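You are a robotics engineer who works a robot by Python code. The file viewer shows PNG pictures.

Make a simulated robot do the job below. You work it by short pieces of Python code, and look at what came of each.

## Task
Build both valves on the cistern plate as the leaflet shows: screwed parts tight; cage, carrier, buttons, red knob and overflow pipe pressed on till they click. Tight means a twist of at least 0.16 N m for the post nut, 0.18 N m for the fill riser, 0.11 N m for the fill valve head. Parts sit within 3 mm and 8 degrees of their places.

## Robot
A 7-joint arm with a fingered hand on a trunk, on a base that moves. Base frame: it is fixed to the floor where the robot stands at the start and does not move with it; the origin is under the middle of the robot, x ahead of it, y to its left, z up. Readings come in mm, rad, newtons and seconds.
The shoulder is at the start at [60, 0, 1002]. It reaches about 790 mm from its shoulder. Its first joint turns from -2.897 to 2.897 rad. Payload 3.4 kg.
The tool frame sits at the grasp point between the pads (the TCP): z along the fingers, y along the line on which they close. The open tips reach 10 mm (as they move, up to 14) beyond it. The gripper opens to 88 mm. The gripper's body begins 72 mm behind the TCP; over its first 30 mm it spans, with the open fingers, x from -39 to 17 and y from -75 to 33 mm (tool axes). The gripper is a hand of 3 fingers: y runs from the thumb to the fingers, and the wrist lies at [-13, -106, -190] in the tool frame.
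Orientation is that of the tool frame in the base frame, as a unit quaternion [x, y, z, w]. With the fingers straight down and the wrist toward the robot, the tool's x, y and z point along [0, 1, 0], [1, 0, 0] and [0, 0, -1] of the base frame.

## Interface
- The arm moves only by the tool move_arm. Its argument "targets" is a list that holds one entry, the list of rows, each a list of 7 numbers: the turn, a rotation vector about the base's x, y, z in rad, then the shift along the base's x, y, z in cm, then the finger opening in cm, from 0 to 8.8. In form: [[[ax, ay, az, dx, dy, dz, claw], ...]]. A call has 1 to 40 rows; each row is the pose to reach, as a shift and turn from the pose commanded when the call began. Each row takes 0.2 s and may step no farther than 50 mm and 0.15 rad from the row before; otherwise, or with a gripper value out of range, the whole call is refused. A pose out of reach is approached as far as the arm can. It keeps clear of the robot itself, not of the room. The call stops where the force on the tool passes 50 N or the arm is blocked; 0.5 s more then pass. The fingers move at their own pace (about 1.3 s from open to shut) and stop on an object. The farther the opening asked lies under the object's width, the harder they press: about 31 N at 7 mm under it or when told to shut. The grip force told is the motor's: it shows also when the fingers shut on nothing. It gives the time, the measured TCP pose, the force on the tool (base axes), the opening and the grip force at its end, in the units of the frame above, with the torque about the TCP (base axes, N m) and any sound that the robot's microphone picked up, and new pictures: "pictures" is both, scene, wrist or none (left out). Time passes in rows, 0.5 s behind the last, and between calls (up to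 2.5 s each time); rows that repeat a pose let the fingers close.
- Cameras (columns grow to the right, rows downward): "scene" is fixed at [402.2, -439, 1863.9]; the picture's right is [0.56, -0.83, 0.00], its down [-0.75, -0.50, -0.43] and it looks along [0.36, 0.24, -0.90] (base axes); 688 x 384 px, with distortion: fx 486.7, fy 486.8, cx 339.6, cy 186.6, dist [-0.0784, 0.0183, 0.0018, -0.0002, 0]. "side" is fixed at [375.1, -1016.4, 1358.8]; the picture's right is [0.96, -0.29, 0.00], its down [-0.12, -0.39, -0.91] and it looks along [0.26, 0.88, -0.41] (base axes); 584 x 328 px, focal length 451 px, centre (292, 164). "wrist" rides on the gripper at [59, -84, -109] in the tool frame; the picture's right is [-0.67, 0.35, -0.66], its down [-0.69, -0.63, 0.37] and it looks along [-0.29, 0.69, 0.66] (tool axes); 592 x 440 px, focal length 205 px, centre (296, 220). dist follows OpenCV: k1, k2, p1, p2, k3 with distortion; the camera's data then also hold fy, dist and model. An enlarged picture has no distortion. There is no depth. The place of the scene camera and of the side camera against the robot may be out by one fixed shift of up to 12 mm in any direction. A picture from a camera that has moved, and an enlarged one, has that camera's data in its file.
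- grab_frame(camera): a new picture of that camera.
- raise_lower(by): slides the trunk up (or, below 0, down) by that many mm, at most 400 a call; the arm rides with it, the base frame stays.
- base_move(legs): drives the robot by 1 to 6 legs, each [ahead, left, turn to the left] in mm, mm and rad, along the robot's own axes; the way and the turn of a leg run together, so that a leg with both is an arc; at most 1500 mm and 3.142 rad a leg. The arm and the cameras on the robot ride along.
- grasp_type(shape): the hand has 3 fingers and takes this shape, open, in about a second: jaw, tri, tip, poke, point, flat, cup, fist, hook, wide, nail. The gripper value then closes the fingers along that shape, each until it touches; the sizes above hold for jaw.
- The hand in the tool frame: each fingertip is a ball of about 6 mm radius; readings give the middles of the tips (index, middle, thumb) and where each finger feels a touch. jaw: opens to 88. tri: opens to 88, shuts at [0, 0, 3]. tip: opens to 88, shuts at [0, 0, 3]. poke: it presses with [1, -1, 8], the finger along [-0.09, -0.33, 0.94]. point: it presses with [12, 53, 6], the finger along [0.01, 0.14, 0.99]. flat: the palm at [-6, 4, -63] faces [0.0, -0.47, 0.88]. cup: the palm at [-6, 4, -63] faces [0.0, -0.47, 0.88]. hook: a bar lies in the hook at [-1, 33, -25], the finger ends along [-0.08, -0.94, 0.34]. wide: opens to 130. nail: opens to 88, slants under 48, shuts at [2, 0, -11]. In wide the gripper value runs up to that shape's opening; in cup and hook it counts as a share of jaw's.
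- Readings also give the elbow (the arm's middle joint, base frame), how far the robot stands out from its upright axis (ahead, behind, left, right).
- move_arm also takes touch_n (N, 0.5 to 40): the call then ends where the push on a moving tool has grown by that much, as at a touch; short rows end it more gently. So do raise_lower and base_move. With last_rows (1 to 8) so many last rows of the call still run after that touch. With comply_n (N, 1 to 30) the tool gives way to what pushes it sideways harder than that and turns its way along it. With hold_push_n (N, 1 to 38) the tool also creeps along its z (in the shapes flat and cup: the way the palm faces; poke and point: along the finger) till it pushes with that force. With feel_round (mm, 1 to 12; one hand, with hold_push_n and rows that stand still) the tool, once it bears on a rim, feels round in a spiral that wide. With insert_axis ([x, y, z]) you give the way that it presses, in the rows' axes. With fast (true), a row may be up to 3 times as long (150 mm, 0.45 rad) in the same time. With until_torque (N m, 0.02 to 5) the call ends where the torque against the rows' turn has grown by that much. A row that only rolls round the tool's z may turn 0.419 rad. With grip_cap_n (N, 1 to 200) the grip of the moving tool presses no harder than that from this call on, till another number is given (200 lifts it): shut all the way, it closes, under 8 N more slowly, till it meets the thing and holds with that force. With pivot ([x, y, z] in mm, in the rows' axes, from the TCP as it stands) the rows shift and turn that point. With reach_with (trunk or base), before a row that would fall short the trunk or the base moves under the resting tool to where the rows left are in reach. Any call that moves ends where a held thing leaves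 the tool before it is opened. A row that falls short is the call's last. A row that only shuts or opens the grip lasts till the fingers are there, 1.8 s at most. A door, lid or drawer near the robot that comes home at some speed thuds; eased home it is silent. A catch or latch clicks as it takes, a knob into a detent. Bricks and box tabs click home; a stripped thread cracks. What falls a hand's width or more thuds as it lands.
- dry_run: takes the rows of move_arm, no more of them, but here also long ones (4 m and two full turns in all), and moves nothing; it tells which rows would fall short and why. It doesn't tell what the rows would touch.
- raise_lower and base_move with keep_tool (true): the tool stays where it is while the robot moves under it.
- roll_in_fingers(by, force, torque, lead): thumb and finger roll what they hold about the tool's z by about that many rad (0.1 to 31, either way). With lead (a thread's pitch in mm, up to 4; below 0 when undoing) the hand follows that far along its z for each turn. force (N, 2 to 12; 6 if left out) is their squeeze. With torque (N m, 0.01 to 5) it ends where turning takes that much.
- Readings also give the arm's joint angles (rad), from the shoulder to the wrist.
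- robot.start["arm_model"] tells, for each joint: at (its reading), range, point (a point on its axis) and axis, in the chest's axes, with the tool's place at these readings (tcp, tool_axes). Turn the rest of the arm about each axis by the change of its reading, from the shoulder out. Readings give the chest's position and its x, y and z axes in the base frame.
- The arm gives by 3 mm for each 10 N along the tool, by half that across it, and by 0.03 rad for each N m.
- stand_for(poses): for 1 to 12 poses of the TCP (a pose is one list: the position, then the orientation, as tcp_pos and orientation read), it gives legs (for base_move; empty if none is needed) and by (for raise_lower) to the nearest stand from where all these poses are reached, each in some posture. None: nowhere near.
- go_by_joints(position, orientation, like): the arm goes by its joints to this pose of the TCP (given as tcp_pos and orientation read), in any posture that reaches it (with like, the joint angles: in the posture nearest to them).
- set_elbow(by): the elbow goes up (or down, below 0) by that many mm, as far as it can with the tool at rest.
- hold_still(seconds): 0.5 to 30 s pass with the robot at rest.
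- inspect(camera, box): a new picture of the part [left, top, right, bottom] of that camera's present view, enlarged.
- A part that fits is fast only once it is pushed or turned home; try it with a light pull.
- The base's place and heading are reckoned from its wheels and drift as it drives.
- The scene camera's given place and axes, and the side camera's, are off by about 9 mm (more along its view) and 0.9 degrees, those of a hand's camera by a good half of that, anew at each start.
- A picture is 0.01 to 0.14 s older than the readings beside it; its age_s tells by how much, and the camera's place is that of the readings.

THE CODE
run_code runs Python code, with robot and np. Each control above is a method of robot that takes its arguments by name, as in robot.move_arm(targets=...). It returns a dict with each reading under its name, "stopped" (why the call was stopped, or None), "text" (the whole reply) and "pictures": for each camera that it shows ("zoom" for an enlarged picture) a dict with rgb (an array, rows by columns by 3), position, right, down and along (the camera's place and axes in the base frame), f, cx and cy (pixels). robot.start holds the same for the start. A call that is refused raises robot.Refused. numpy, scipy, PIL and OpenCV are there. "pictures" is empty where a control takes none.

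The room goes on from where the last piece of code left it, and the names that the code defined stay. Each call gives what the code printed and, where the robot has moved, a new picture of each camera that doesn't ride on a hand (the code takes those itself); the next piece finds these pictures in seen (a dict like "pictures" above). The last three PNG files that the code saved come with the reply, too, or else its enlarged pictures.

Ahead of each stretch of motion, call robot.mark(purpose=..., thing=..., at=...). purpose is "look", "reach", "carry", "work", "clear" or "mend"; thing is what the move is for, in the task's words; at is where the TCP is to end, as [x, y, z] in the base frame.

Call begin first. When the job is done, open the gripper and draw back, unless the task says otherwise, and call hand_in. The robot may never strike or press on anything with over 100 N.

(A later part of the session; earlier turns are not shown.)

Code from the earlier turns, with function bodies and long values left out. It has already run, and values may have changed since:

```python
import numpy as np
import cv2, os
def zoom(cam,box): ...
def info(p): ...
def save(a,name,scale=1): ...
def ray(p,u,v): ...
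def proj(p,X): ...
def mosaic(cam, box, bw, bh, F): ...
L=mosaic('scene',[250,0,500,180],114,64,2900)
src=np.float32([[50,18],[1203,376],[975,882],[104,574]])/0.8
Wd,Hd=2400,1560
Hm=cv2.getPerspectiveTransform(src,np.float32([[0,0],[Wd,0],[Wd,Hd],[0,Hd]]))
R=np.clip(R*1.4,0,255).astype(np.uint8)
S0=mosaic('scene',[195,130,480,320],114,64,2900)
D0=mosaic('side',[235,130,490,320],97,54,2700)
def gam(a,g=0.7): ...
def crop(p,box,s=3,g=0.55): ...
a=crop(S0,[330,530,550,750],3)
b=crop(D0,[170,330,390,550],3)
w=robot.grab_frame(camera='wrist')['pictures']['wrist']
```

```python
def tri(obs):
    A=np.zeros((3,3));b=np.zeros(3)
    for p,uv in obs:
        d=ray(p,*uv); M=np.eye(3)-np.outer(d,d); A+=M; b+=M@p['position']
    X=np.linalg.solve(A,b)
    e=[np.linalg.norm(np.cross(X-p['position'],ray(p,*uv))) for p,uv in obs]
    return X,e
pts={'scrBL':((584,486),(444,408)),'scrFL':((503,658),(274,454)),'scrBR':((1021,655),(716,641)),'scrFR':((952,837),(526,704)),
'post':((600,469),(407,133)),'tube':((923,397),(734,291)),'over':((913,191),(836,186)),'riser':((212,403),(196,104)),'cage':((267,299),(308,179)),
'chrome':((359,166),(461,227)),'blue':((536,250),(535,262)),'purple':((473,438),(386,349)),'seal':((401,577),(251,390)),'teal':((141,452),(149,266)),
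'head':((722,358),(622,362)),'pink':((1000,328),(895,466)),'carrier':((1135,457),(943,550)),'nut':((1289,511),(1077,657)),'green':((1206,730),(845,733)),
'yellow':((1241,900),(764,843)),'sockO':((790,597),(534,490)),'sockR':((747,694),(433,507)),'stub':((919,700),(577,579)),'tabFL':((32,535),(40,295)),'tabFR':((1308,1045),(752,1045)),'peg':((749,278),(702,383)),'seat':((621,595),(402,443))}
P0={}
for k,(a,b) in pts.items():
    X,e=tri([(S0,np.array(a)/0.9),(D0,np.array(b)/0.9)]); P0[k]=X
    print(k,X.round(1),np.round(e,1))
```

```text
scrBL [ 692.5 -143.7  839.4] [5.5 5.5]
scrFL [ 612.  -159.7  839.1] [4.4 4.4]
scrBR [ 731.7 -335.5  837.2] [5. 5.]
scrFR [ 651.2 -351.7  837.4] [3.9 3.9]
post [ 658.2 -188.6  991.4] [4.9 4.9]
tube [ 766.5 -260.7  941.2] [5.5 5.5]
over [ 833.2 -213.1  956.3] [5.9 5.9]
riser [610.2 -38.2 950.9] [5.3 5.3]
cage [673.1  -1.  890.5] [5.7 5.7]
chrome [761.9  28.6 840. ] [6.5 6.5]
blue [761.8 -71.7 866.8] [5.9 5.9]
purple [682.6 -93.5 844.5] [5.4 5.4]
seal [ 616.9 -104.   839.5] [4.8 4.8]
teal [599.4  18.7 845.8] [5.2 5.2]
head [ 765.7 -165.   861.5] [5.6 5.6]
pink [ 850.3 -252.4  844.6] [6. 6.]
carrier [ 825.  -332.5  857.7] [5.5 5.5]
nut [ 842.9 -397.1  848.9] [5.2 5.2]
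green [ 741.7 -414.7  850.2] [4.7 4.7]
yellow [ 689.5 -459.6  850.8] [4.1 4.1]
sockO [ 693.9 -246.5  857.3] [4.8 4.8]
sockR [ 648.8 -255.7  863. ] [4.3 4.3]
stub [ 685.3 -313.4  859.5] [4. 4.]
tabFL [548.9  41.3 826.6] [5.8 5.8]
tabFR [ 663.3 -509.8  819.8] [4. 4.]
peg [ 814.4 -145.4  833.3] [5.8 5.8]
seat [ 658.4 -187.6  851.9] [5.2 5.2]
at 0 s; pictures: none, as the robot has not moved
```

```python
def onz(p,uv,z):
    d=ray(p,*uv); return p['position']+d*(z-p['position'][2])/d[2]
TH=np.arctan2(P0['scrFR'][0]-P0['scrFL'][0],-(P0['scrFR'][1]-P0['scrFL'][1])); print(np.degrees(TH))
def uv_(X,th=None):
    th=TH if th is None else th
    return np.array([X[0]*np.cos(th)+X[1]*np.sin(th),-X[0]*np.sin(th)+X[1]*np.cos(th),X[2]])
for n,q,z in [('doorframe',(280,1015),0),('df2',(305,960),0),('df3',(137,965),0),('legL',(370,938),0),('legR',(1055,1222),0),('tabFL',(32,535),824),('tabFR',(1308,1045),822),('tabBR',(1545,290),822),('knob',(1468,336),840),('hookbase',(1355,595),842)]:
    X=onz(S0,np.array(q)/0.9,z); print(n,X.round(),uv_(X).round())
for k,X in P0.items(): print(k,uv_(X).round(1))
sc=robot.grab_frame(camera='scene')['pictures']['scene']; save(gam(sc['rgb']),'a.png',2.5)
sd=robot.grab_frame(camera='side')['pictures']['side']; save(gam(sd['rgb']),'b.png',2.5)
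```

```text
11.538094581887666
doorframe [480.  45.   0.] [479. -52.   0.]
df2 [519.  54.   0.] [520. -51.   0.]
df3 [451. 151.   0.] [472.  58.   0.]
legL [557.  26.   0.] [551. -86.   0.]
legR [ 663. -478.    0.] [ 554. -601.    0.]
tabFL [543.  43. 824.] [541. -67. 824.]
tabFR [ 659. -509.  822.] [ 544. -630.  822.]
tabBR [1004. -438.  822.] [ 896. -629.  822.]
knob [ 955. -420.  840.] [ 852. -602.  840.]
hookbase [ 823. -436.  842.] [ 720. -591.  842.]
scrBL [ 649.7 -279.3  839.4]
scrFL [ 567.7 -278.9  839.1]
scrBR [ 649.8 -475.1  837.2]
scrFR [ 567.7 -474.8  837.4]
post [ 607.2 -316.4  991.4]
tube [ 698.9 -408.7  941.2]
over [ 773.8 -375.5  956.3]
riser [ 590.3 -159.5  950.9]
cage [ 659.3 -135.7  890.5]
chrome [ 752.2 -124.4  840. ]
blue [ 732.  -222.6  866.8]
purple [ 650.1 -228.1  844.5]
seal [ 583.6 -225.3  839.5]
teal [ 591.  -101.6  845.8]
head [ 717.2 -314.8  861.5]
pink [ 782.6 -417.3  844.6]
carrier [ 741.8 -490.8  857.7]
nut [ 746.5 -557.7  848.9]
green [ 643.7 -554.7  850.2]
yellow [ 583.7 -588.2  850.8]
sockO [ 630.6 -380.4  857.3]
sockR [ 584.5 -380.3  863. ]
stub [ 608.7 -444.2  859.5]
tabFL [546.1 -69.3 826.6]
tabFR [ 547.9 -632.2  819.8]
peg [ 768.9 -305.4  833.3]
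seat [ 607.6 -315.5  851.9]
at 0 s; pictures: a.png, b.png
```

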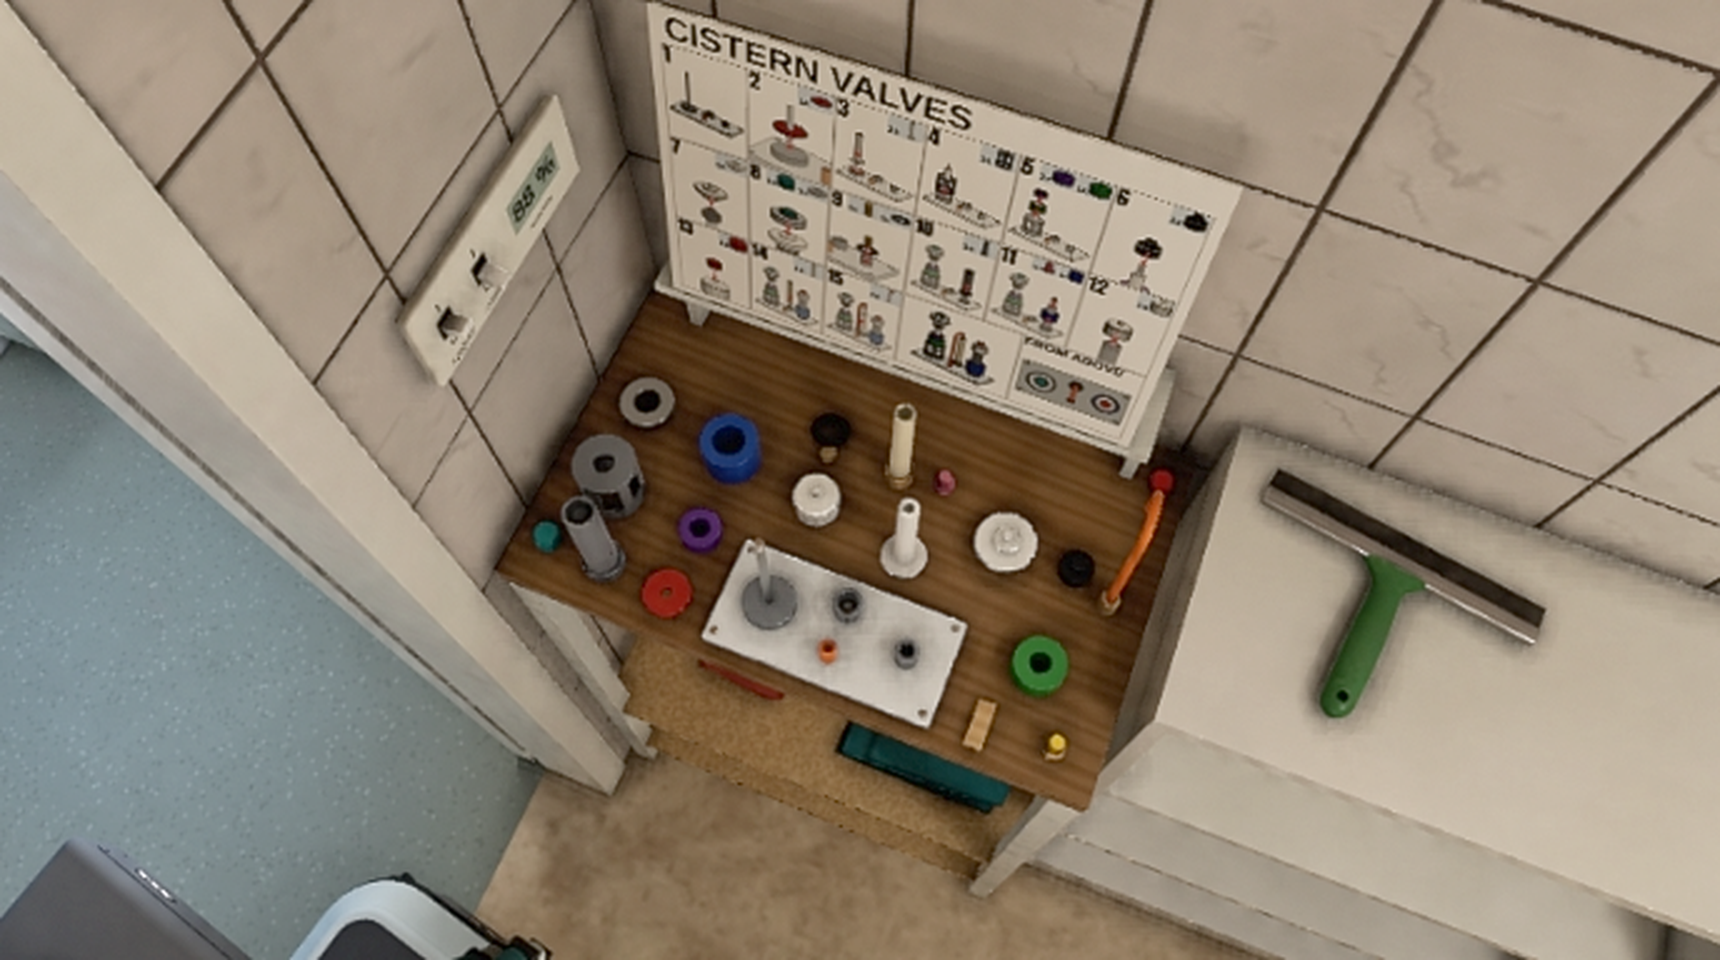

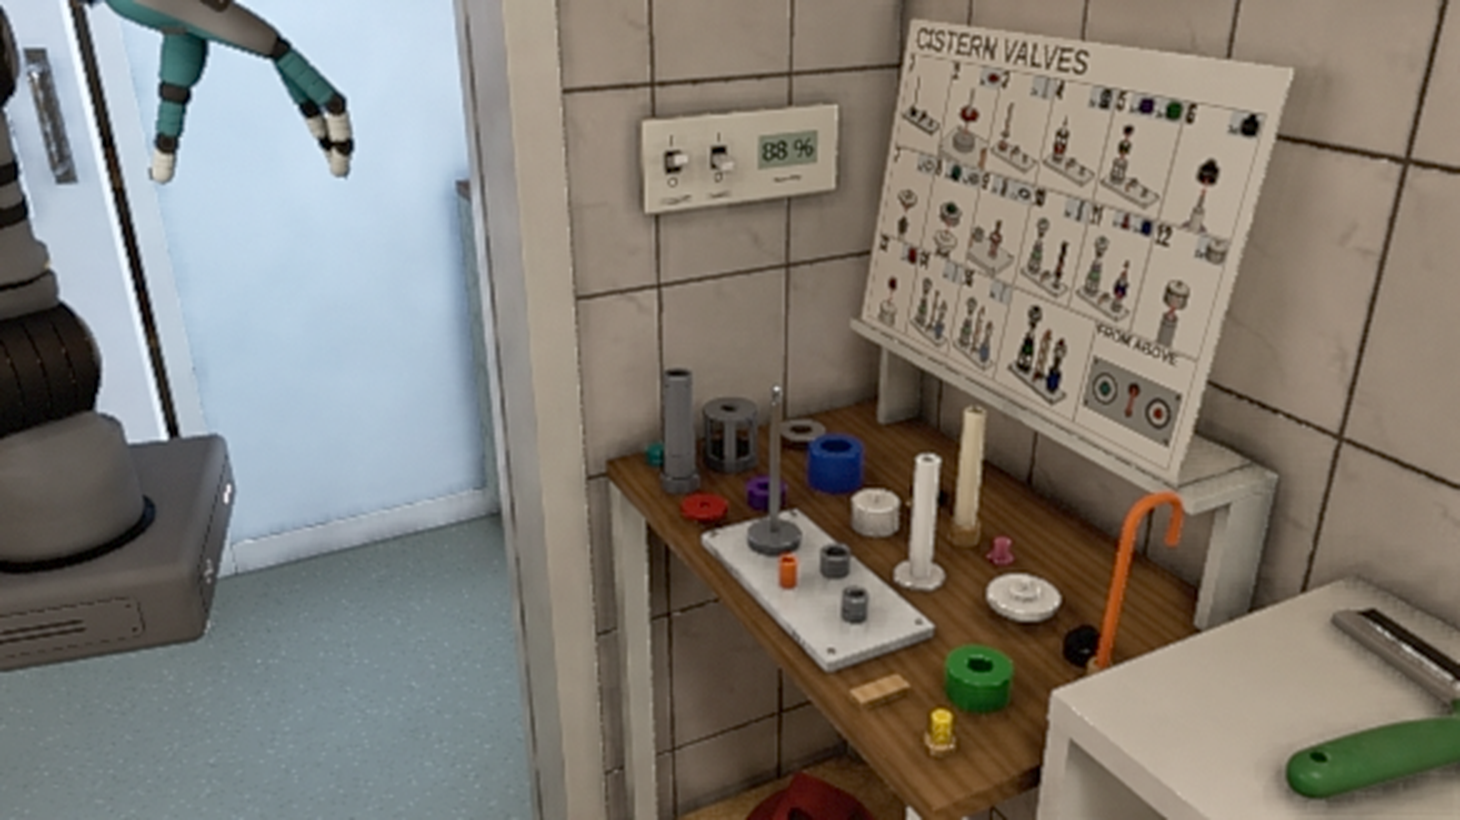

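```python
def T2(a,b,sa=0.9,sb=0.9,A=None,B=None):
    X,e=tri([(A or S0,np.array(a)/sa),(B or D0,np.array(b)/sb)]); return uv_(X).round(1),np.round(e[0],1)
print('shelf front right top',T2((1436,290),(1305,385)))
print('shelf back right top',T2((1501,100),(1480,318)))
print('shelf leg front right bottom',T2((1399,334),(1334,662)))
print('leaflet BR',T2((1395,265),(1270,345)))
print('white unit FL top',T2((1455,855),(1001,792)))
print('white unit BL top',T2((1246,428),(1352,578),2.5,2.5,sc,sd))
print('leaflet TR',T2((1241,186),(1293,69),2.5,2.5,sc,sd))
print('leaflet TL',T2((648,3),(912,20),2.5,2.5,sc,sd))
print('shelf FL',T2((655,283),(851,321),2.5,2.5,sc,sd))
print('switch panel',T2((441,385),(646,214),2.5,2.5,sc,sd),T2((554,96),(837,104),2.5,2.5,sc,sd))
print('switch',T2((455,325),(683,160),2.5,2.5,sc,sd))
print('hook tip',T2((1441,402),(1260,472)),'hook top',T2((1458,375),(1240,374)),'base',T2((1357,592),(1108,736)))
print('bar',T2((1075,808),(668,756)),T2((1110,820),(694,776)),T2((1042,900),(567,791)),T2((1079,914),(590,814)))
z=zoom('side',[50,0,170,80]); save(gam(z['rgb']),'a.png',2.5)
save(crop(S0,[1400,300,1750,720],3),'b.png')
```

```text
shelf front right top (array([ 811.9, -579.2,  952.6]), np.float64(6.2))
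shelf back right top (array([ 900.4, -579.4,  957.2]), np.float64(6.0))
shelf leg front right bottom (array([ 856.4, -579.7,  823.4]), np.float64(6.8))
leaflet BR (array([ 812.8, -561.2,  959.5]), np.float64(6.6))
white unit FL top (array([ 615.3, -652.9,  903.6]), np.float64(4.3))
white unit BL top (array([ 901.5, -657.7,  904. ]), np.float64(6.3))
leaflet TR (array([ 852. , -561.8, 1258.5]), np.float64(7.6))
leaflet TL (array([ 850.5, -145.9, 1259.6]), np.float64(6.9))
shelf FL (array([ 813.7, -121. ,  953.5]), np.float64(6.3))
switch panel (array([ 601. ,  -69. , 1084.6]), np.float64(5.8)) (array([ 816.3,  -71.3, 1173.5]), np.float64(7.9))
switch (array([ 631.1,  -84. , 1136.6]), np.float64(9.4))
hook tip (array([ 775. , -595.7,  936.9]), np.float64(6.5)) hook top (array([ 765. , -592.9,  976.4]), np.float64(3.0)) base (array([ 724.5, -594.7,  846.4]), np.float64(5.6))
bar (array([ 599.3, -516.5,  831.1]), np.float64(4.4)) (array([ 599.6, -531.1,  832.4]), np.float64(4.3)) (array([ 558.5, -516.2,  831.2]), np.float64(3.3)) (array([ 558.1, -531.4,  832.4]), np.float64(2.8))
at 0 s; pictures: a.png, b.png
```

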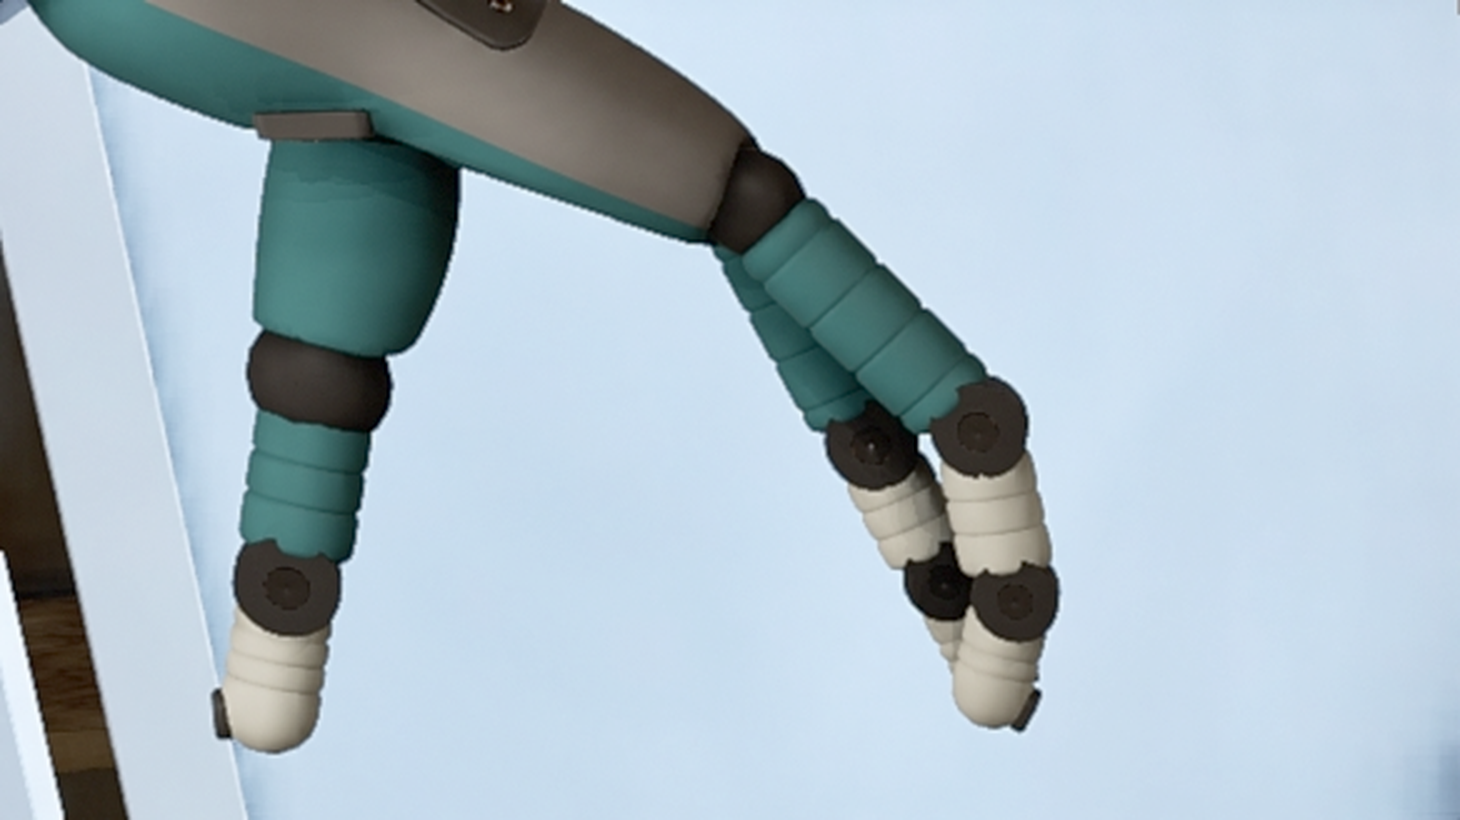

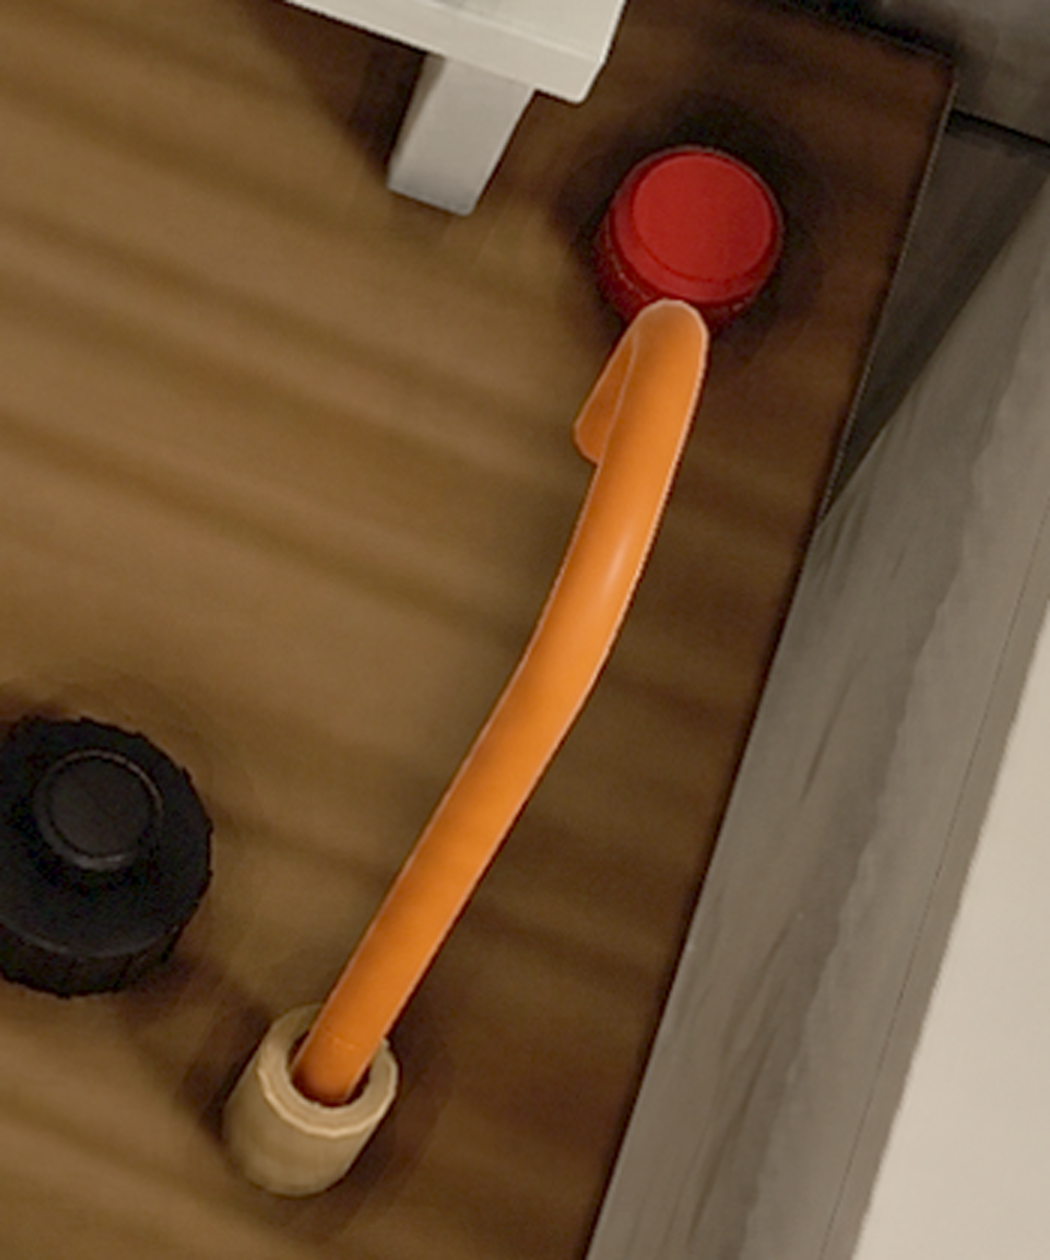

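```python
from scipy.spatial.transform import Rotation as Rot
for z_ in (150,250,300):
    print(z_,[onz(sc,np.array(q)/2.5,z_).round() for q in [(400,878),(500,928),(545,955),(330,905)]])
for q in [(435,865),(555,878),(818,690),(680,668),(830,880),(187,655),(170,640)]:
    X=onz(w,np.array(q)/2,0); print(q,X.round(),uv_(X).round())
print('chest platform',[onz(sc,np.array(q)/2.5,800).round() for q in [(70,843),(240,958)]],[onz(sd,np.array(q)/2.5,800).round() for q in [(222,436),(213,530)]])
def xy_(U,th=None):
    th=TH if th is None else th
    return np.array([U[0]*np.cos(th)-U[1]*np.sin(th),U[0]*np.sin(th)+U[1]*np.cos(th),U[2]])
R0=np.array([[0,1,0],[1,0,0],[0,0,-1.]]).T
def Rtool(psi,lean=0,pitch=0):
    # psi: yaw of tool y in table frame (deg); lean about tool y (deg, + = hand leans to its -x side); pitch about tool x (+ = hand leans toward thumb side)
    return Rot.from_euler('z',TH+np.radians(psi)).as_matrix()@R0@Rot.from_euler('y',lean,degrees=True).as_matrix()@Rot.from_euler('x',-pitch,degrees=True).as_matrix()
print(Rtool(0,30)@[0,0,-1],Rtool(0,0,20)@[0,0,-1])
def pose7(U,R): return [float(x) for x in list(xy_(U))+list(Rot.from_matrix(R).as_quat())]
ps=[pose7([584,-225,838],Rtool(-20)),pose7([607,-316,1120],Rtool(-30)),pose7([752,-124,832],Rtool(30)),pose7([852,-602,832],Rtool(55)),pose7([608,-444,850],Rtool(0)),pose7([584,-588,845],Rtool(0)),pose7([591,-102,835],Rtool(60))]
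r=robot.stand_for(poses=ps); print(r['text'])
```

```text
150 [array([220., 176., 150.]), array([249.,  20., 150.]), array([256., -51., 150.]), array([138., 232., 150.])]
250 [array([231., 140., 250.]), array([258.,  -6., 250.]), array([265., -74., 250.]), array([154., 193., 250.])]
300 [array([236., 122., 300.]), array([262., -20., 300.]), array([269., -85., 300.]), array([162., 173., 300.])]
(435, 865) [ 125. -975.    0.] [ -73. -980.    0.]
(555, 878) [  207. -1357.     0.] [  -68. -1371.     0.]
(818, 690) [ 1492. -2935.     0.] [  875. -3174.     0.]
(680, 668) [  984. -1699.     0.] [  624. -1862.     0.]
(830, 880) [  653. -2987.    -0.] [   43. -3057.    -0.]
(187, 655) [ 236. -205.    0.] [ 190. -248.    0.]
(170, 640) [ 243. -159.    0.] [ 206. -204.    0.]
chest platform [array([143., 204., 800.]), array([163.,  11., 800.])] [array([149., 287., 800.]), array([164.,  56., 800.])]
[ 0.10000971 -0.48989597  0.8660254 ] [-0.33510858 -0.06841067  0.93969262]
legs: None
by: None
at 0 s; pictures: scene, side
```

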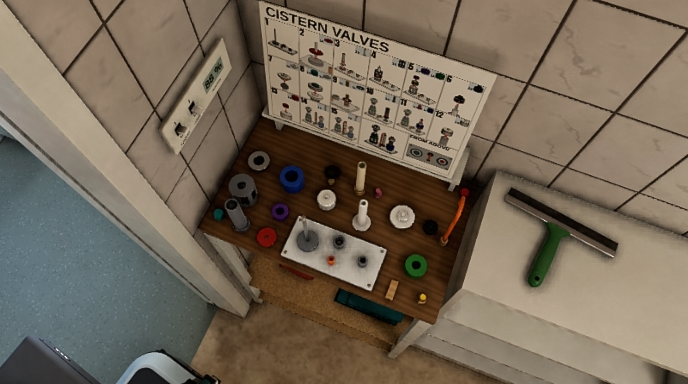

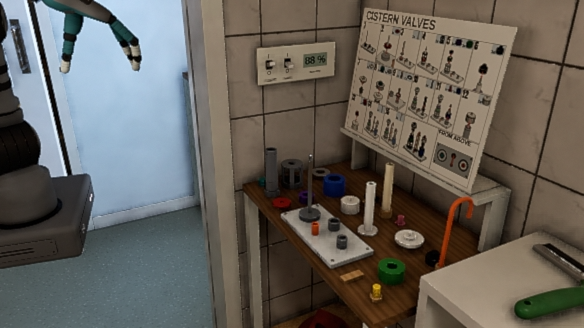

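```python
from scipy.optimize import least_squares
AM=robot.start['arm_model']
AP=np.array(AM['point']);AA=np.array(AM['axis']);AA/=np.linalg.norm(AA,axis=1)[:,None];AQ=np.array(AM['at']);AR=np.array(AM['range'])
AT=np.array(AM['tcp']);ARt=np.array(AM['tool_axes']).T
def fk(q):
    R=np.eye(3);t=np.zeros(3);pts=[]
    for i in range(7):
        pts.append(R@AP[i]+t)
        Ri=Rot.from_rotvec(AA[i]*(q[i]-AQ[i])).as_matrix()
        t=R@(AP[i]-Ri@AP[i])+t; R=R@Ri
    return R@AT+t,R@ARt,np.array(pts)
def ik(p,R,q0,wq=0.5):
    def f(q):
        a,b,_=fk(q); return np.r_[a-p,200*Rot.from_matrix(b@R.T).as_rotvec(),wq*(q-q0)]
    s=least_squares(f,np.clip(q0,AR[:,0]+1e-3,AR[:,1]-1e-3),bounds=(AR[:,0],AR[:,1]))
    return s.x,np.linalg.norm(s.fun[:6])
def test(base,zc,poses,q0=np.array([0.3,0.3,0,1.6,0,0.8,0])):
    for U,R in poses:
        p=np.array(U,float)-[base[0],base[1],zc]; Rc=Rot.from_euler('z',-TH).as_matrix()@R
        q,e=ik(p,Rc,q0); print(U,q.round(2),round(e,1),(fk(q)[2][3]+[base[0],base[1],zc]).round())
PS=[([584,-225,838],Rtool(-20)),([607,-316,1120],Rtool(-30)),([752,-124,832],Rtool(30)),([852,-602,832],Rtool(55)),([608,-444,850],Rtool(0)),([584,-588,845],Rtool(0)),([591,-102,835],Rtool(60)),([607,-316,900],Rtool(0,40)),([659,-136,880],Rtool(70,-40))]
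test((245,-460),1001,PS)
for idx in [[0,1,2,4,5,6],[3],[0,1,3,4],[2,3]]:
    print(idx,robot.stand_for(poses=[pose7(*PS[i]) for i in idx])['text'])
z=zoom('wrist',[160,330,360,440]); save(gam(z['rgb']),'a.png',2)
```

```text
[584, -225, 838] [-0.64  0.24  0.36  2.24 -1.06  0.84  2.14] 0.0 [ 373. -396. 1247.]
[607, -316, 1120] [ 0.3  -0.41  0.76  1.78 -0.26  1.29  1.02] 0.0 [ 236. -413. 1250.]
[752, -124, 832] [-0.68  0.66 -0.04  1.58 -0.2   0.27  0.31] 0.0 [ 452. -345. 1186.]
[852, -602, 832] [ 0.66  1.12  0.5   0.84  0.21  1.12 -1.49] 0.0 [ 512. -598. 1087.]
[608, -444, 850] [ 0.89 -0.22  0.88  2.57  0.82  0.21 -0.74] 22.5 [ 304. -417. 1260.]
[584, -588, 845] [ 0.89 -0.08  0.2   2.57  1.26  0.43 -1.81] 5.4 [ 320. -466. 1263.]
[591, -102, 835] [-0.38  0.4   0.48  2.05 -0.16  0.11 -0.12] 0.0 [ 419. -398. 1230.]
[607, -316, 900] [ 1.05 -0.27  1.06  2.57  1.67  0.74 -1.1 ] 23.6 [ 306. -400. 1257.]
[659, -136, 880] [-1.81  0.48 -1.01  2.13  0.03 -0.1  -0.46] 0.0 [ 302. -321. 1224.]
[0, 1, 2, 4, 5, 6] legs: [[225.0, -225.0, 0.0]]
by: 0.0
[3] legs: [[450.0, -750.0, 0.0], [0.0, 0.0, 0.262]]
by: 0.0
[0, 1, 3, 4] legs: [[375.0, -600.0, 0.0], [0.0, 0.0, 0.262]]
by: 100.0
[2, 3] legs: [[375.0, -450.0, 0.0], [0.0, 0.0, 0.262]]
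by: 0.0
at 0 s; pictures: scene, side, a.png
```

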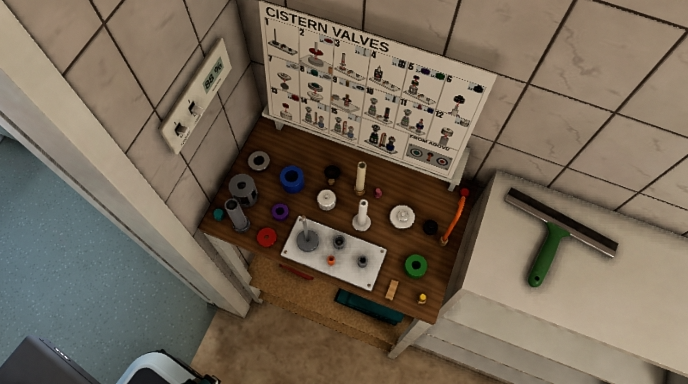

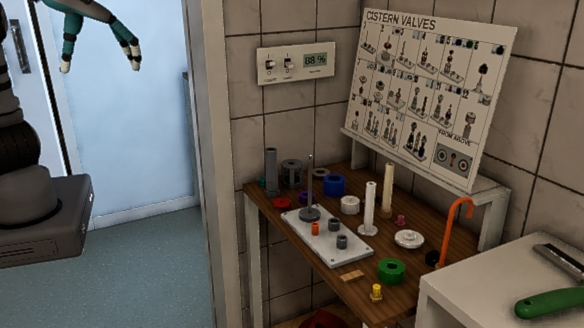

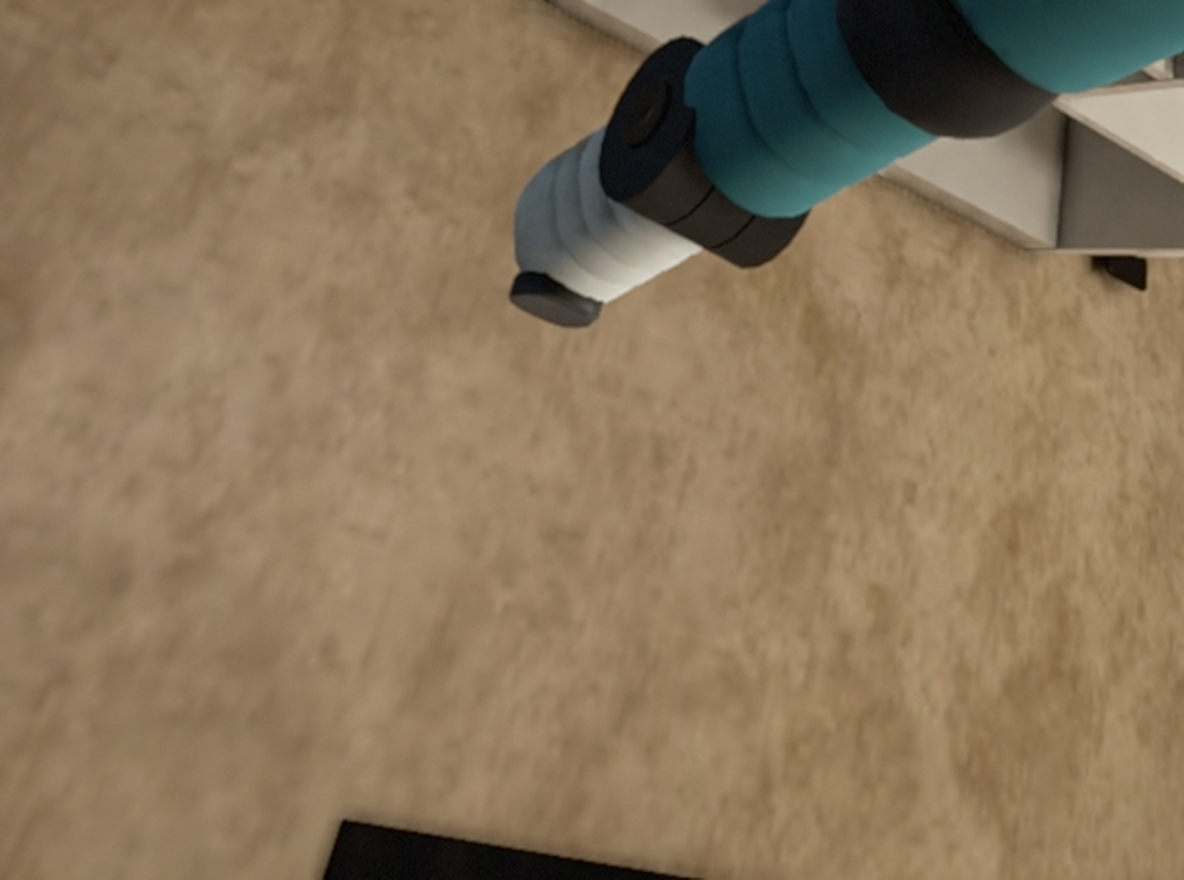

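```python
for q4 in (0.035,0.3,0.6,2.3,2.565):
    q=AQ.copy(); q[3]=q4; P_=fk(q)[2]; print(q4,np.linalg.norm(P_[5]-P_[1]).round())
PS+=[([608,-444,850],Rtool(35)),([607,-316,1000],Rtool(60)),([607,-316,1000],Rtool(-60)),([584,-380,960],Rtool(0))]
for base,zc in [((215,-450),880),((200,-400),900)]:
    print(base,zc); test(base,zc,PS)
```

```text
0.035 572.0
0.3 575.0
0.6 566.0
2.3 299.0
2.565 233.0
(215, -450) 880
[584, -225, 838] [-0.27 -0.01  0.61  2.06 -0.74  0.99  1.62] 0.0 [ 294. -425. 1141.]
[607, -316, 1120] [-0.13 -0.02  0.5   1.13 -0.58  1.71  0.98] 0.0 [ 297. -431. 1141.]
[752, -124, 832] [-0.46  0.55  0.19  1.34 -0.24  0.62  0.21] 0.0 [ 421. -371. 1084.]
[852, -602, 832] [ 0.47  1.2   0.21  0.24  0.43  1.51 -1.34] 15.3 [ 506. -559.  943.]
[608, -444, 850] [ 0.1  -0.41  0.06  2.39  0.09  0.51 -0.1 ] 0.0 [ 204. -441. 1133.]
[584, -588, 845] [ 0.14 -0.33 -0.44  2.31  0.37  0.61 -0.84] 0.0 [ 220. -457. 1137.]
[591, -102, 835] [-0.16  0.2   0.63  1.86  0.12  0.5  -0.39] 0.0 [ 350. -417. 1130.]
[607, -316, 900] [-0.15 -0.41 -0.11  2.4   0.95  0.6  -0.4 ] 0.0 [ 204. -465. 1132.]
[659, -136, 880] [-0.36  0.09  0.47  1.94 -0.89  0.35  0.07] 0.0 [ 321. -417. 1137.]
[608, -444, 850] [-0.01 -0.27 -0.23  2.27  0.6   0.77 -1.2 ] 0.0 [ 238. -459. 1140.]
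[607, -316, 1000] [-0.06 -0.2   0.05  1.72  0.55  1.24 -1.01] 0.0 [ 258. -450. 1142.]
[607, -316, 1000] [-0.22  0.01  0.48  1.51 -0.65  1.71  1.68] 0.0 [ 305. -428. 1140.]
[584, -380, 960] [ 0.09 -0.55  0.24  2.12  0.04  0.92  0.14] 0.0 [ 169. -432. 1120.]
(200, -400) 900
[584, -225, 838] [-0.07 -0.1   0.64  2.2  -0.72  0.82  1.52] 0.0 [ 262. -380. 1162.]
[607, -316, 1120] [ 0.11 -0.14  0.49  1.31 -0.43  1.53  0.83] 0.0 [ 256. -384. 1162.]
[752, -124, 832] [-0.31  0.53  0.23  1.45 -0.17  0.53  0.07] 0.0 [ 410. -344. 1109.]
[852, -602, 832] [ 0.52  1.24  0.1   0.24  0.56  1.44 -1.44] 36.2 [ 486. -524.  952.]
[608, -444, 850] [ 0.08 -0.29 -0.13  2.36  0.22  0.44 -0.39] 0.0 [ 219. -401. 1160.]
[584, -588, 845] [ 0.4  -0.1  -0.33  2.19  0.67  0.65 -1.2 ] 0.0 [ 263. -413. 1163.]
[591, -102, 835] [ 0.    0.15  0.65  1.98  0.37  0.47 -0.72] 0.0 [ 328. -380. 1153.]
[607, -316, 900] [ 0.03 -0.3  -0.15  2.38  1.08  0.72 -0.68] 0.0 [ 217. -404. 1159.]
[659, -136, 880] [-0.23  0.03  0.45  2.07 -0.77  0.19 -0.1 ] 0.0 [ 295. -377. 1160.]
[608, -444, 850] [ 0.22 -0.12 -0.18  2.2   0.73  0.83 -1.46] 0.0 [ 262. -407. 1163.]
[607, -316, 1000] [ 0.04 -0.16 -0.01  1.75  0.59  1.27 -1.19] 0.0 [ 254. -400. 1163.]
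[607, -316, 1000] [-0.01 -0.07  0.5   1.65 -0.61  1.55  1.57] 0.0 [ 272. -384. 1162.]
[584, -380, 960] [ 0.11 -0.51  0.1   2.17  0.07  0.83 -0.04] 0.0 [ 166. -386. 1145.]
at 0 s; pictures: none, as the robot has not moved
```

```python
robot.mark(purpose='reach',thing='red seal',at=[608,-558,1109])
r=robot.base_move(legs=[[224,-370,float(TH)]]); print(r['text'])
r=robot.raise_lower(by=-100); print(r['text'])
```

```text
clock: 2.7
tcp_pos: [607.3, -544.3, 1210.0]
orientation: [0.628, 0.778, 0.001, 0.0]
ft_force: [-1.4, -0.2, -0.2]
wrist_torque: [0.01, -0.01, -0.02]
width: 87.8
grasp_force: 0.0
shape: jaw
fingertips: [[4.9, 48.7, 1.8], [-9.5, 50.2, 3.3], [0.8, -49.8, 0.6]]
joint angles: [0.951, 0.023, -0.194, 1.203, 0.585, 1.606, -1.03]
elbow: [341.0, -354.9, 1262.3]
trunk travel left (down, up): [-475.0, 115.0]
robot x, y, heading: [258.6, -337.3, 0.209]
stands out: [363.0, 277.0, 269.0, 339.0]
chest position: [255.0, -335.0, 1001.2]
chest axes: [[0.9777, 0.21, 0.0008], [-0.21, 0.9777, -0.0004], [-0.0009, 0.0002, 1.0]]
clock: 4.5
tcp_pos: [607.3, -544.3, 1109.2]
orientation: [0.628, 0.778, 0.001, 0.0]
ft_force: [0.5, 0.8, 0.4]
wrist_torque: [0.0, -0.03, -0.01]
width: 87.8
grasp_force: 0.0
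shape: jaw
fingertips: [[4.9, 48.7, 1.8], [-9.5, 50.2, 3.3], [0.8, -49.8, 0.6]]
joint angles: [0.935, 0.024, -0.209, 1.197, 0.586, 1.609, -1.026]
elbow: [338.7, -353.2, 1161.8]
trunk travel left (down, up): [-375.0, 215.0]
robot x, y, heading: [258.5, -337.2, 0.209]
stands out: [364.0, 277.0, 268.0, 339.0]
chest position: [255.4, -334.8, 900.5]
chest axes: [[0.9777, 0.2098, 0.0007], [-0.2098, 0.9777, -0.0001], [-0.0007, 0.0, 1.0]]
at 5 s; pictures: scene, side
```

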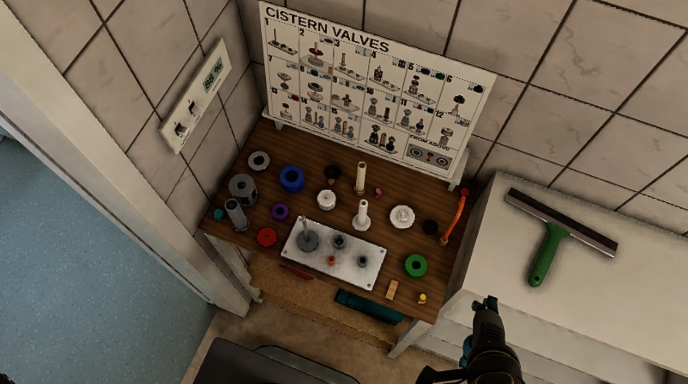

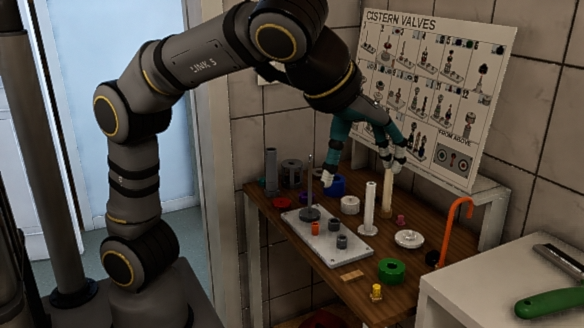

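```python
ST=r
z1=zoom('side',[240,0,440,200]); save(gam(z1['rgb']),'a.png',2.5)
z2=zoom('scene',[410,280,560,384]); save(gam(z2['rgb']),'b.png',2)
w=robot.grab_frame(camera='wrist')['pictures']['wrist']; save(gam(w['rgb']),'c.png',2)
print(info(w))
def toolR(st): return Rot.from_quat(st['orientation']).as_matrix()
Rt=toolR(ST); print(Rt.T@(w['position']-np.array(ST['tcp_pos'])),Rt.T@w['right'],Rt.T@w['down'],Rt.T@w['along'])
print(type(ST['tcp_pos']),ST['orientation'])
```

```text
{'position': array([ 513.4, -505.2, 1218.6]), 'right': array([ 0.4805, -0.5814,  0.6565]), 'down': array([-0.4709, -0.8026, -0.3662]), 'along': array([ 0.7399, -0.1332, -0.6595]), 'f': 204.8, 'cx': 296.0, 'cy': 220.0, 'age_s': 0.042}
[  58.16753255  -83.36729247 -109.45689883] [-0.66886023  0.34804926 -0.65679994] [-0.68564865 -0.63019435  0.36435836] [-0.2871278   0.69411843  0.66022097]
<class 'list'> [0.628, 0.778, 0.001, 0.0]
at 5 s; pictures: a.png, b.png, c.png
```

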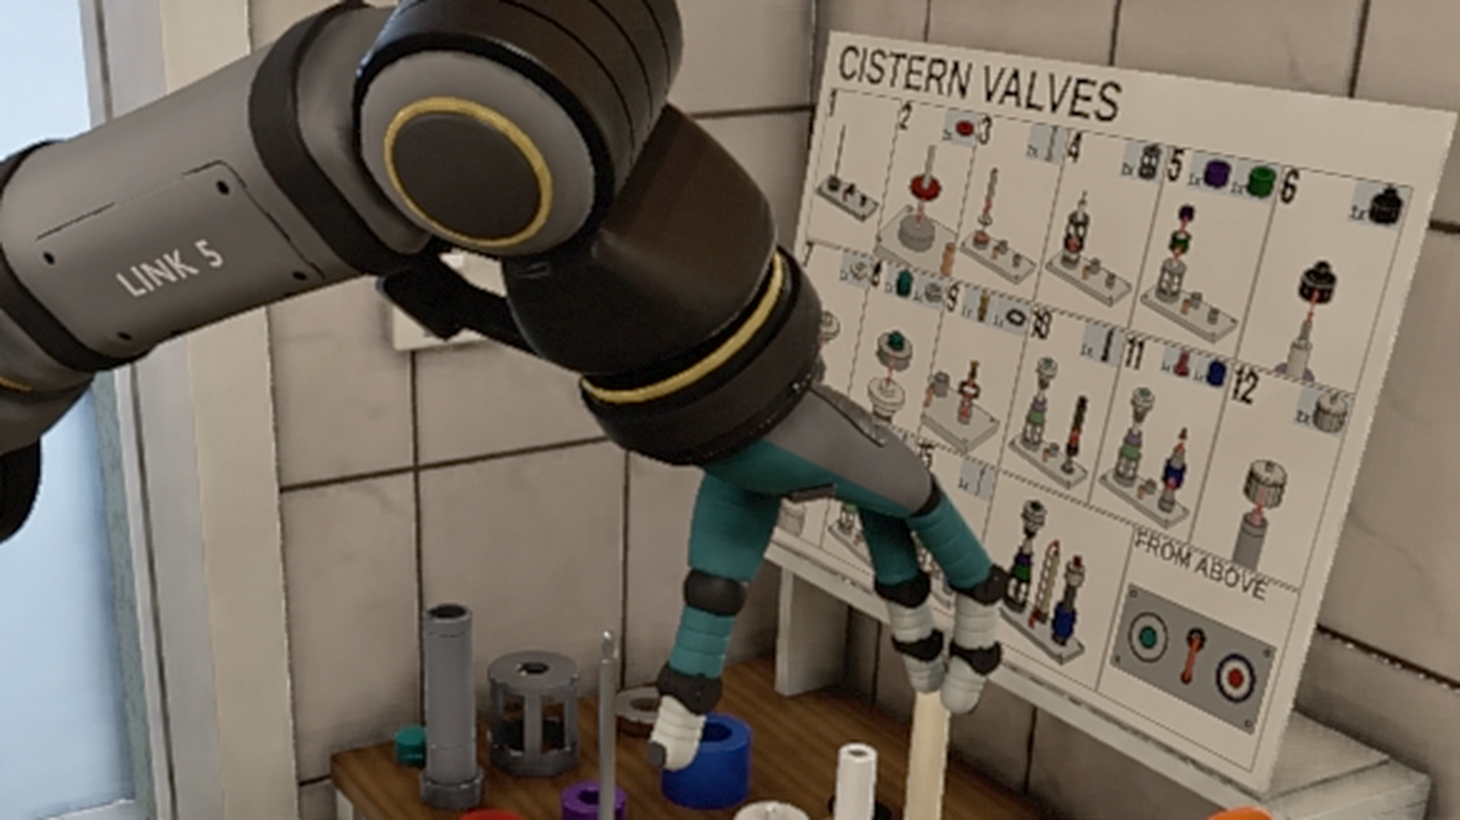

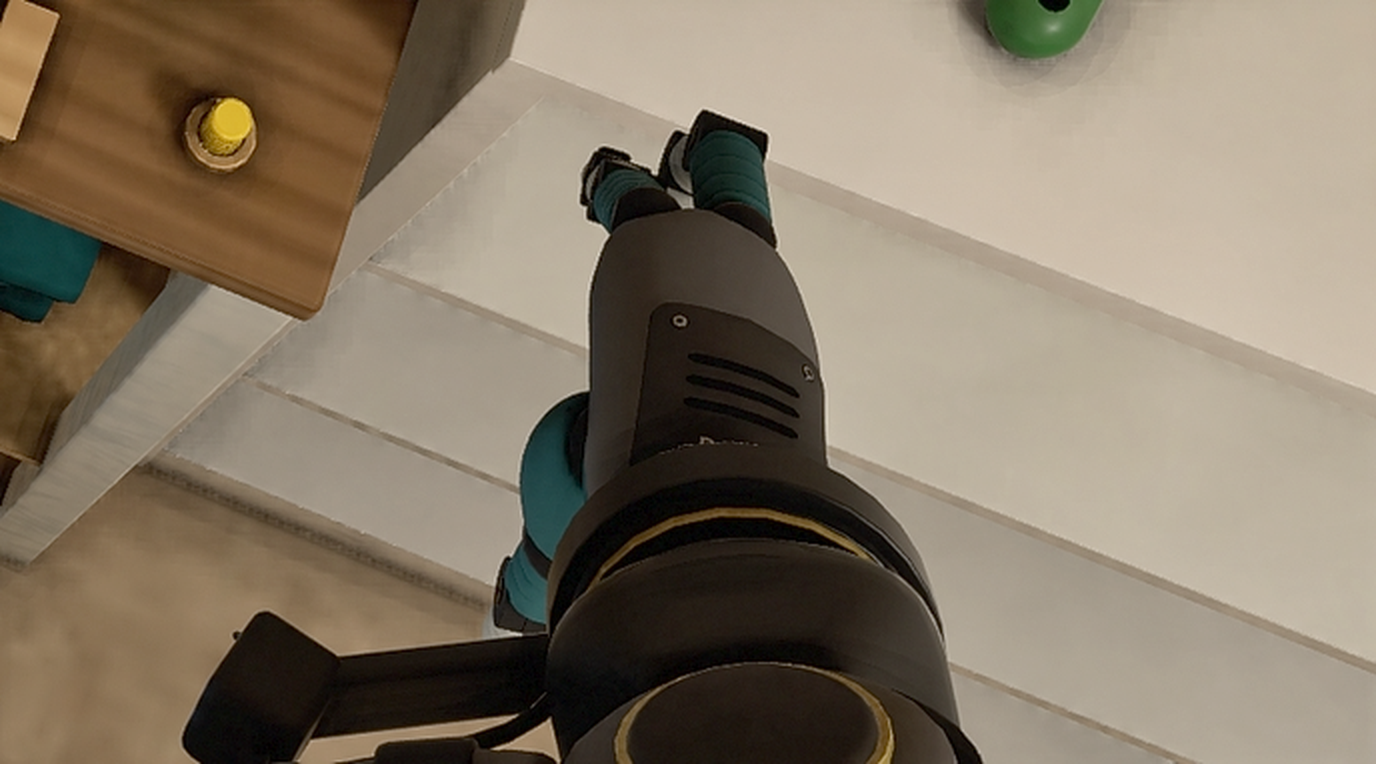

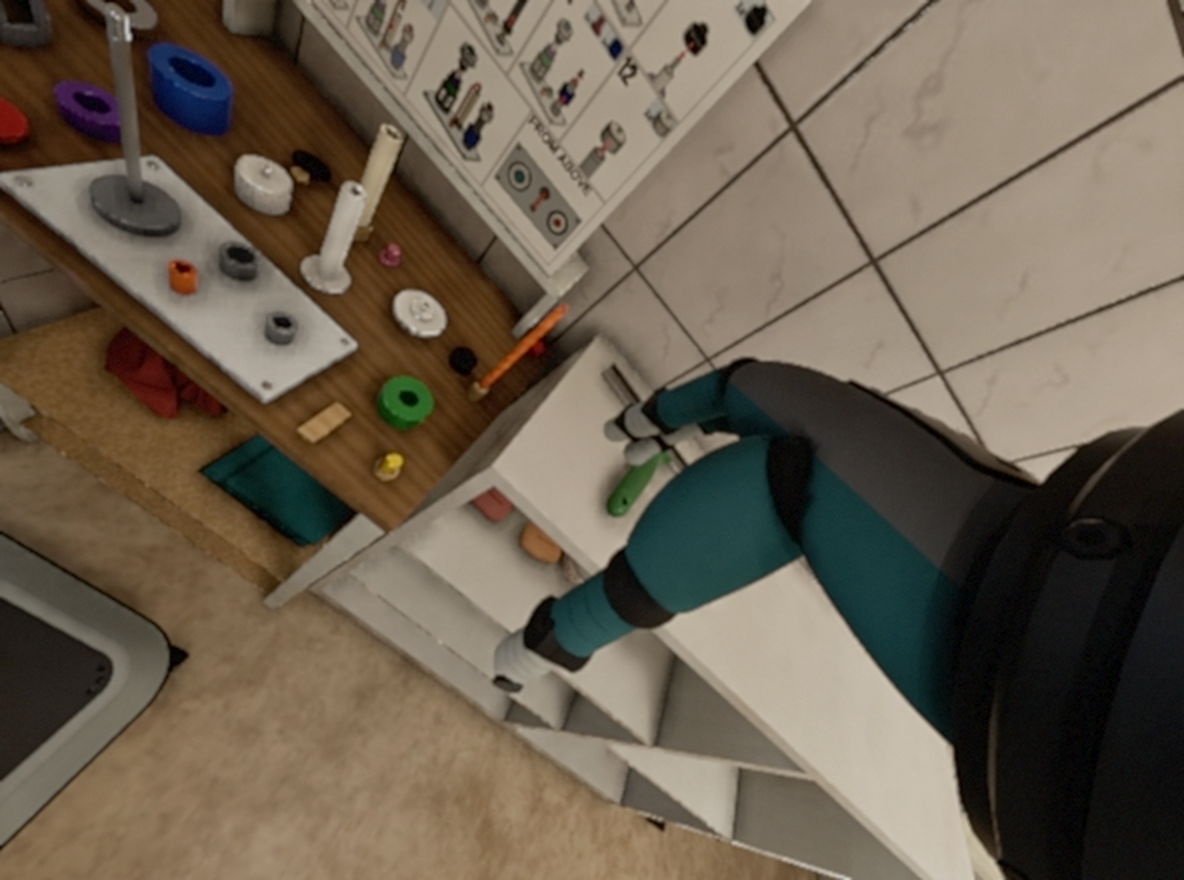

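```python
import time
W1=zoom('wrist',[0,0,320,250]); print(info(W1),W1['rgb'].shape)
def mosaic(cam,box,bw,bh,F):
    base=robot.start['pictures'][cam]
    H,W=base['rgb'].shape[:2]
    def span(a,b,w,M):
        a=max(a,0); b=min(b,M); n=max(1,int(np.ceil((b-a-w)/(w-8)))+1)
        if n==1: return [int(np.clip((a+b-w)/2,0,M-w))]
        return [int(x) for x in np.linspace(a,b-w,n)]
    tiles=[zoom(cam,[x,y,x+bw,y+bh]) for y in span(box[1],box[3],bh,H) for x in span(box[0],box[2],bw,W)]
    l=min(-t['cx']/t['f'] for t in tiles); t0=min(-t['cy']/t['f'] for t in tiles)
    r_=max((t['rgb'].shape[1]-t['cx'])/t['f'] for t in tiles); b=max((t['rgb'].shape[0]-t['cy'])/t['f'] for t in tiles)
    cx=-l*F; cy=-t0*F; w=int((r_-l)*F); h=int((b-t0)*F)
    acc=np.zeros((h,w,3),np.float32); wt=np.zeros((h,w),np.float32)
    for t in tiles:
        s=F/t['f']; M=np.array([[s,0,cx-s*t['cx']],[0,s,cy-s*t['cy']]])
        hh,ww=t['rgb'].shape[:2]
        m=np.minimum.outer(np.minimum(np.arange(hh),np.arange(hh)[::-1]),np.minimum(np.arange(ww),np.arange(ww)[::-1])).astype(np.float32)
        m=np.clip(m-1,0,40)**2
        mm=cv2.warpAffine(m,M,(w,h))
        acc+=cv2.warpAffine(t['rgb'].astype(np.float32),M,(w,h),flags=cv2.INTER_CUBIC)*mm[...,None]; wt+=mm
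    out=np.clip(acc/np.maximum(wt,1e-6)[...,None],0,255).astype(np.uint8)
    d={k:tiles[0][k] for k in('position','right','down','along')}; d.update(f=F,cx=cx,cy=cy,rgb=out,cam=cam)
    return d
t=time.time(); W1=mosaic('wrist',[0,0,340,350],148,110,820); print(time.time()-t,W1['rgb'].shape)
save(gam(W1['rgb']),'a.png')
D1=mosaic('side',[315,140,412,194],97,54,2700); save(gam(D1['rgb']),'b.png',2); ST1=ST
```

```text
{'position': array([ 513.4, -505.2, 1218.6]), 'right': array([ 0.4805, -0.5814,  0.6565]), 'down': array([-0.4709, -0.8026, -0.3662]), 'along': array([ 0.7399, -0.1332, -0.6595]), 'f': 360.4, 'cx': 521.0, 'cy': 387.2, 'age_s': 0.042} (440, 592, 3)
11.255144119262695 (1401, 1361, 3)
at 5 s; pictures: a.png, b.png
```

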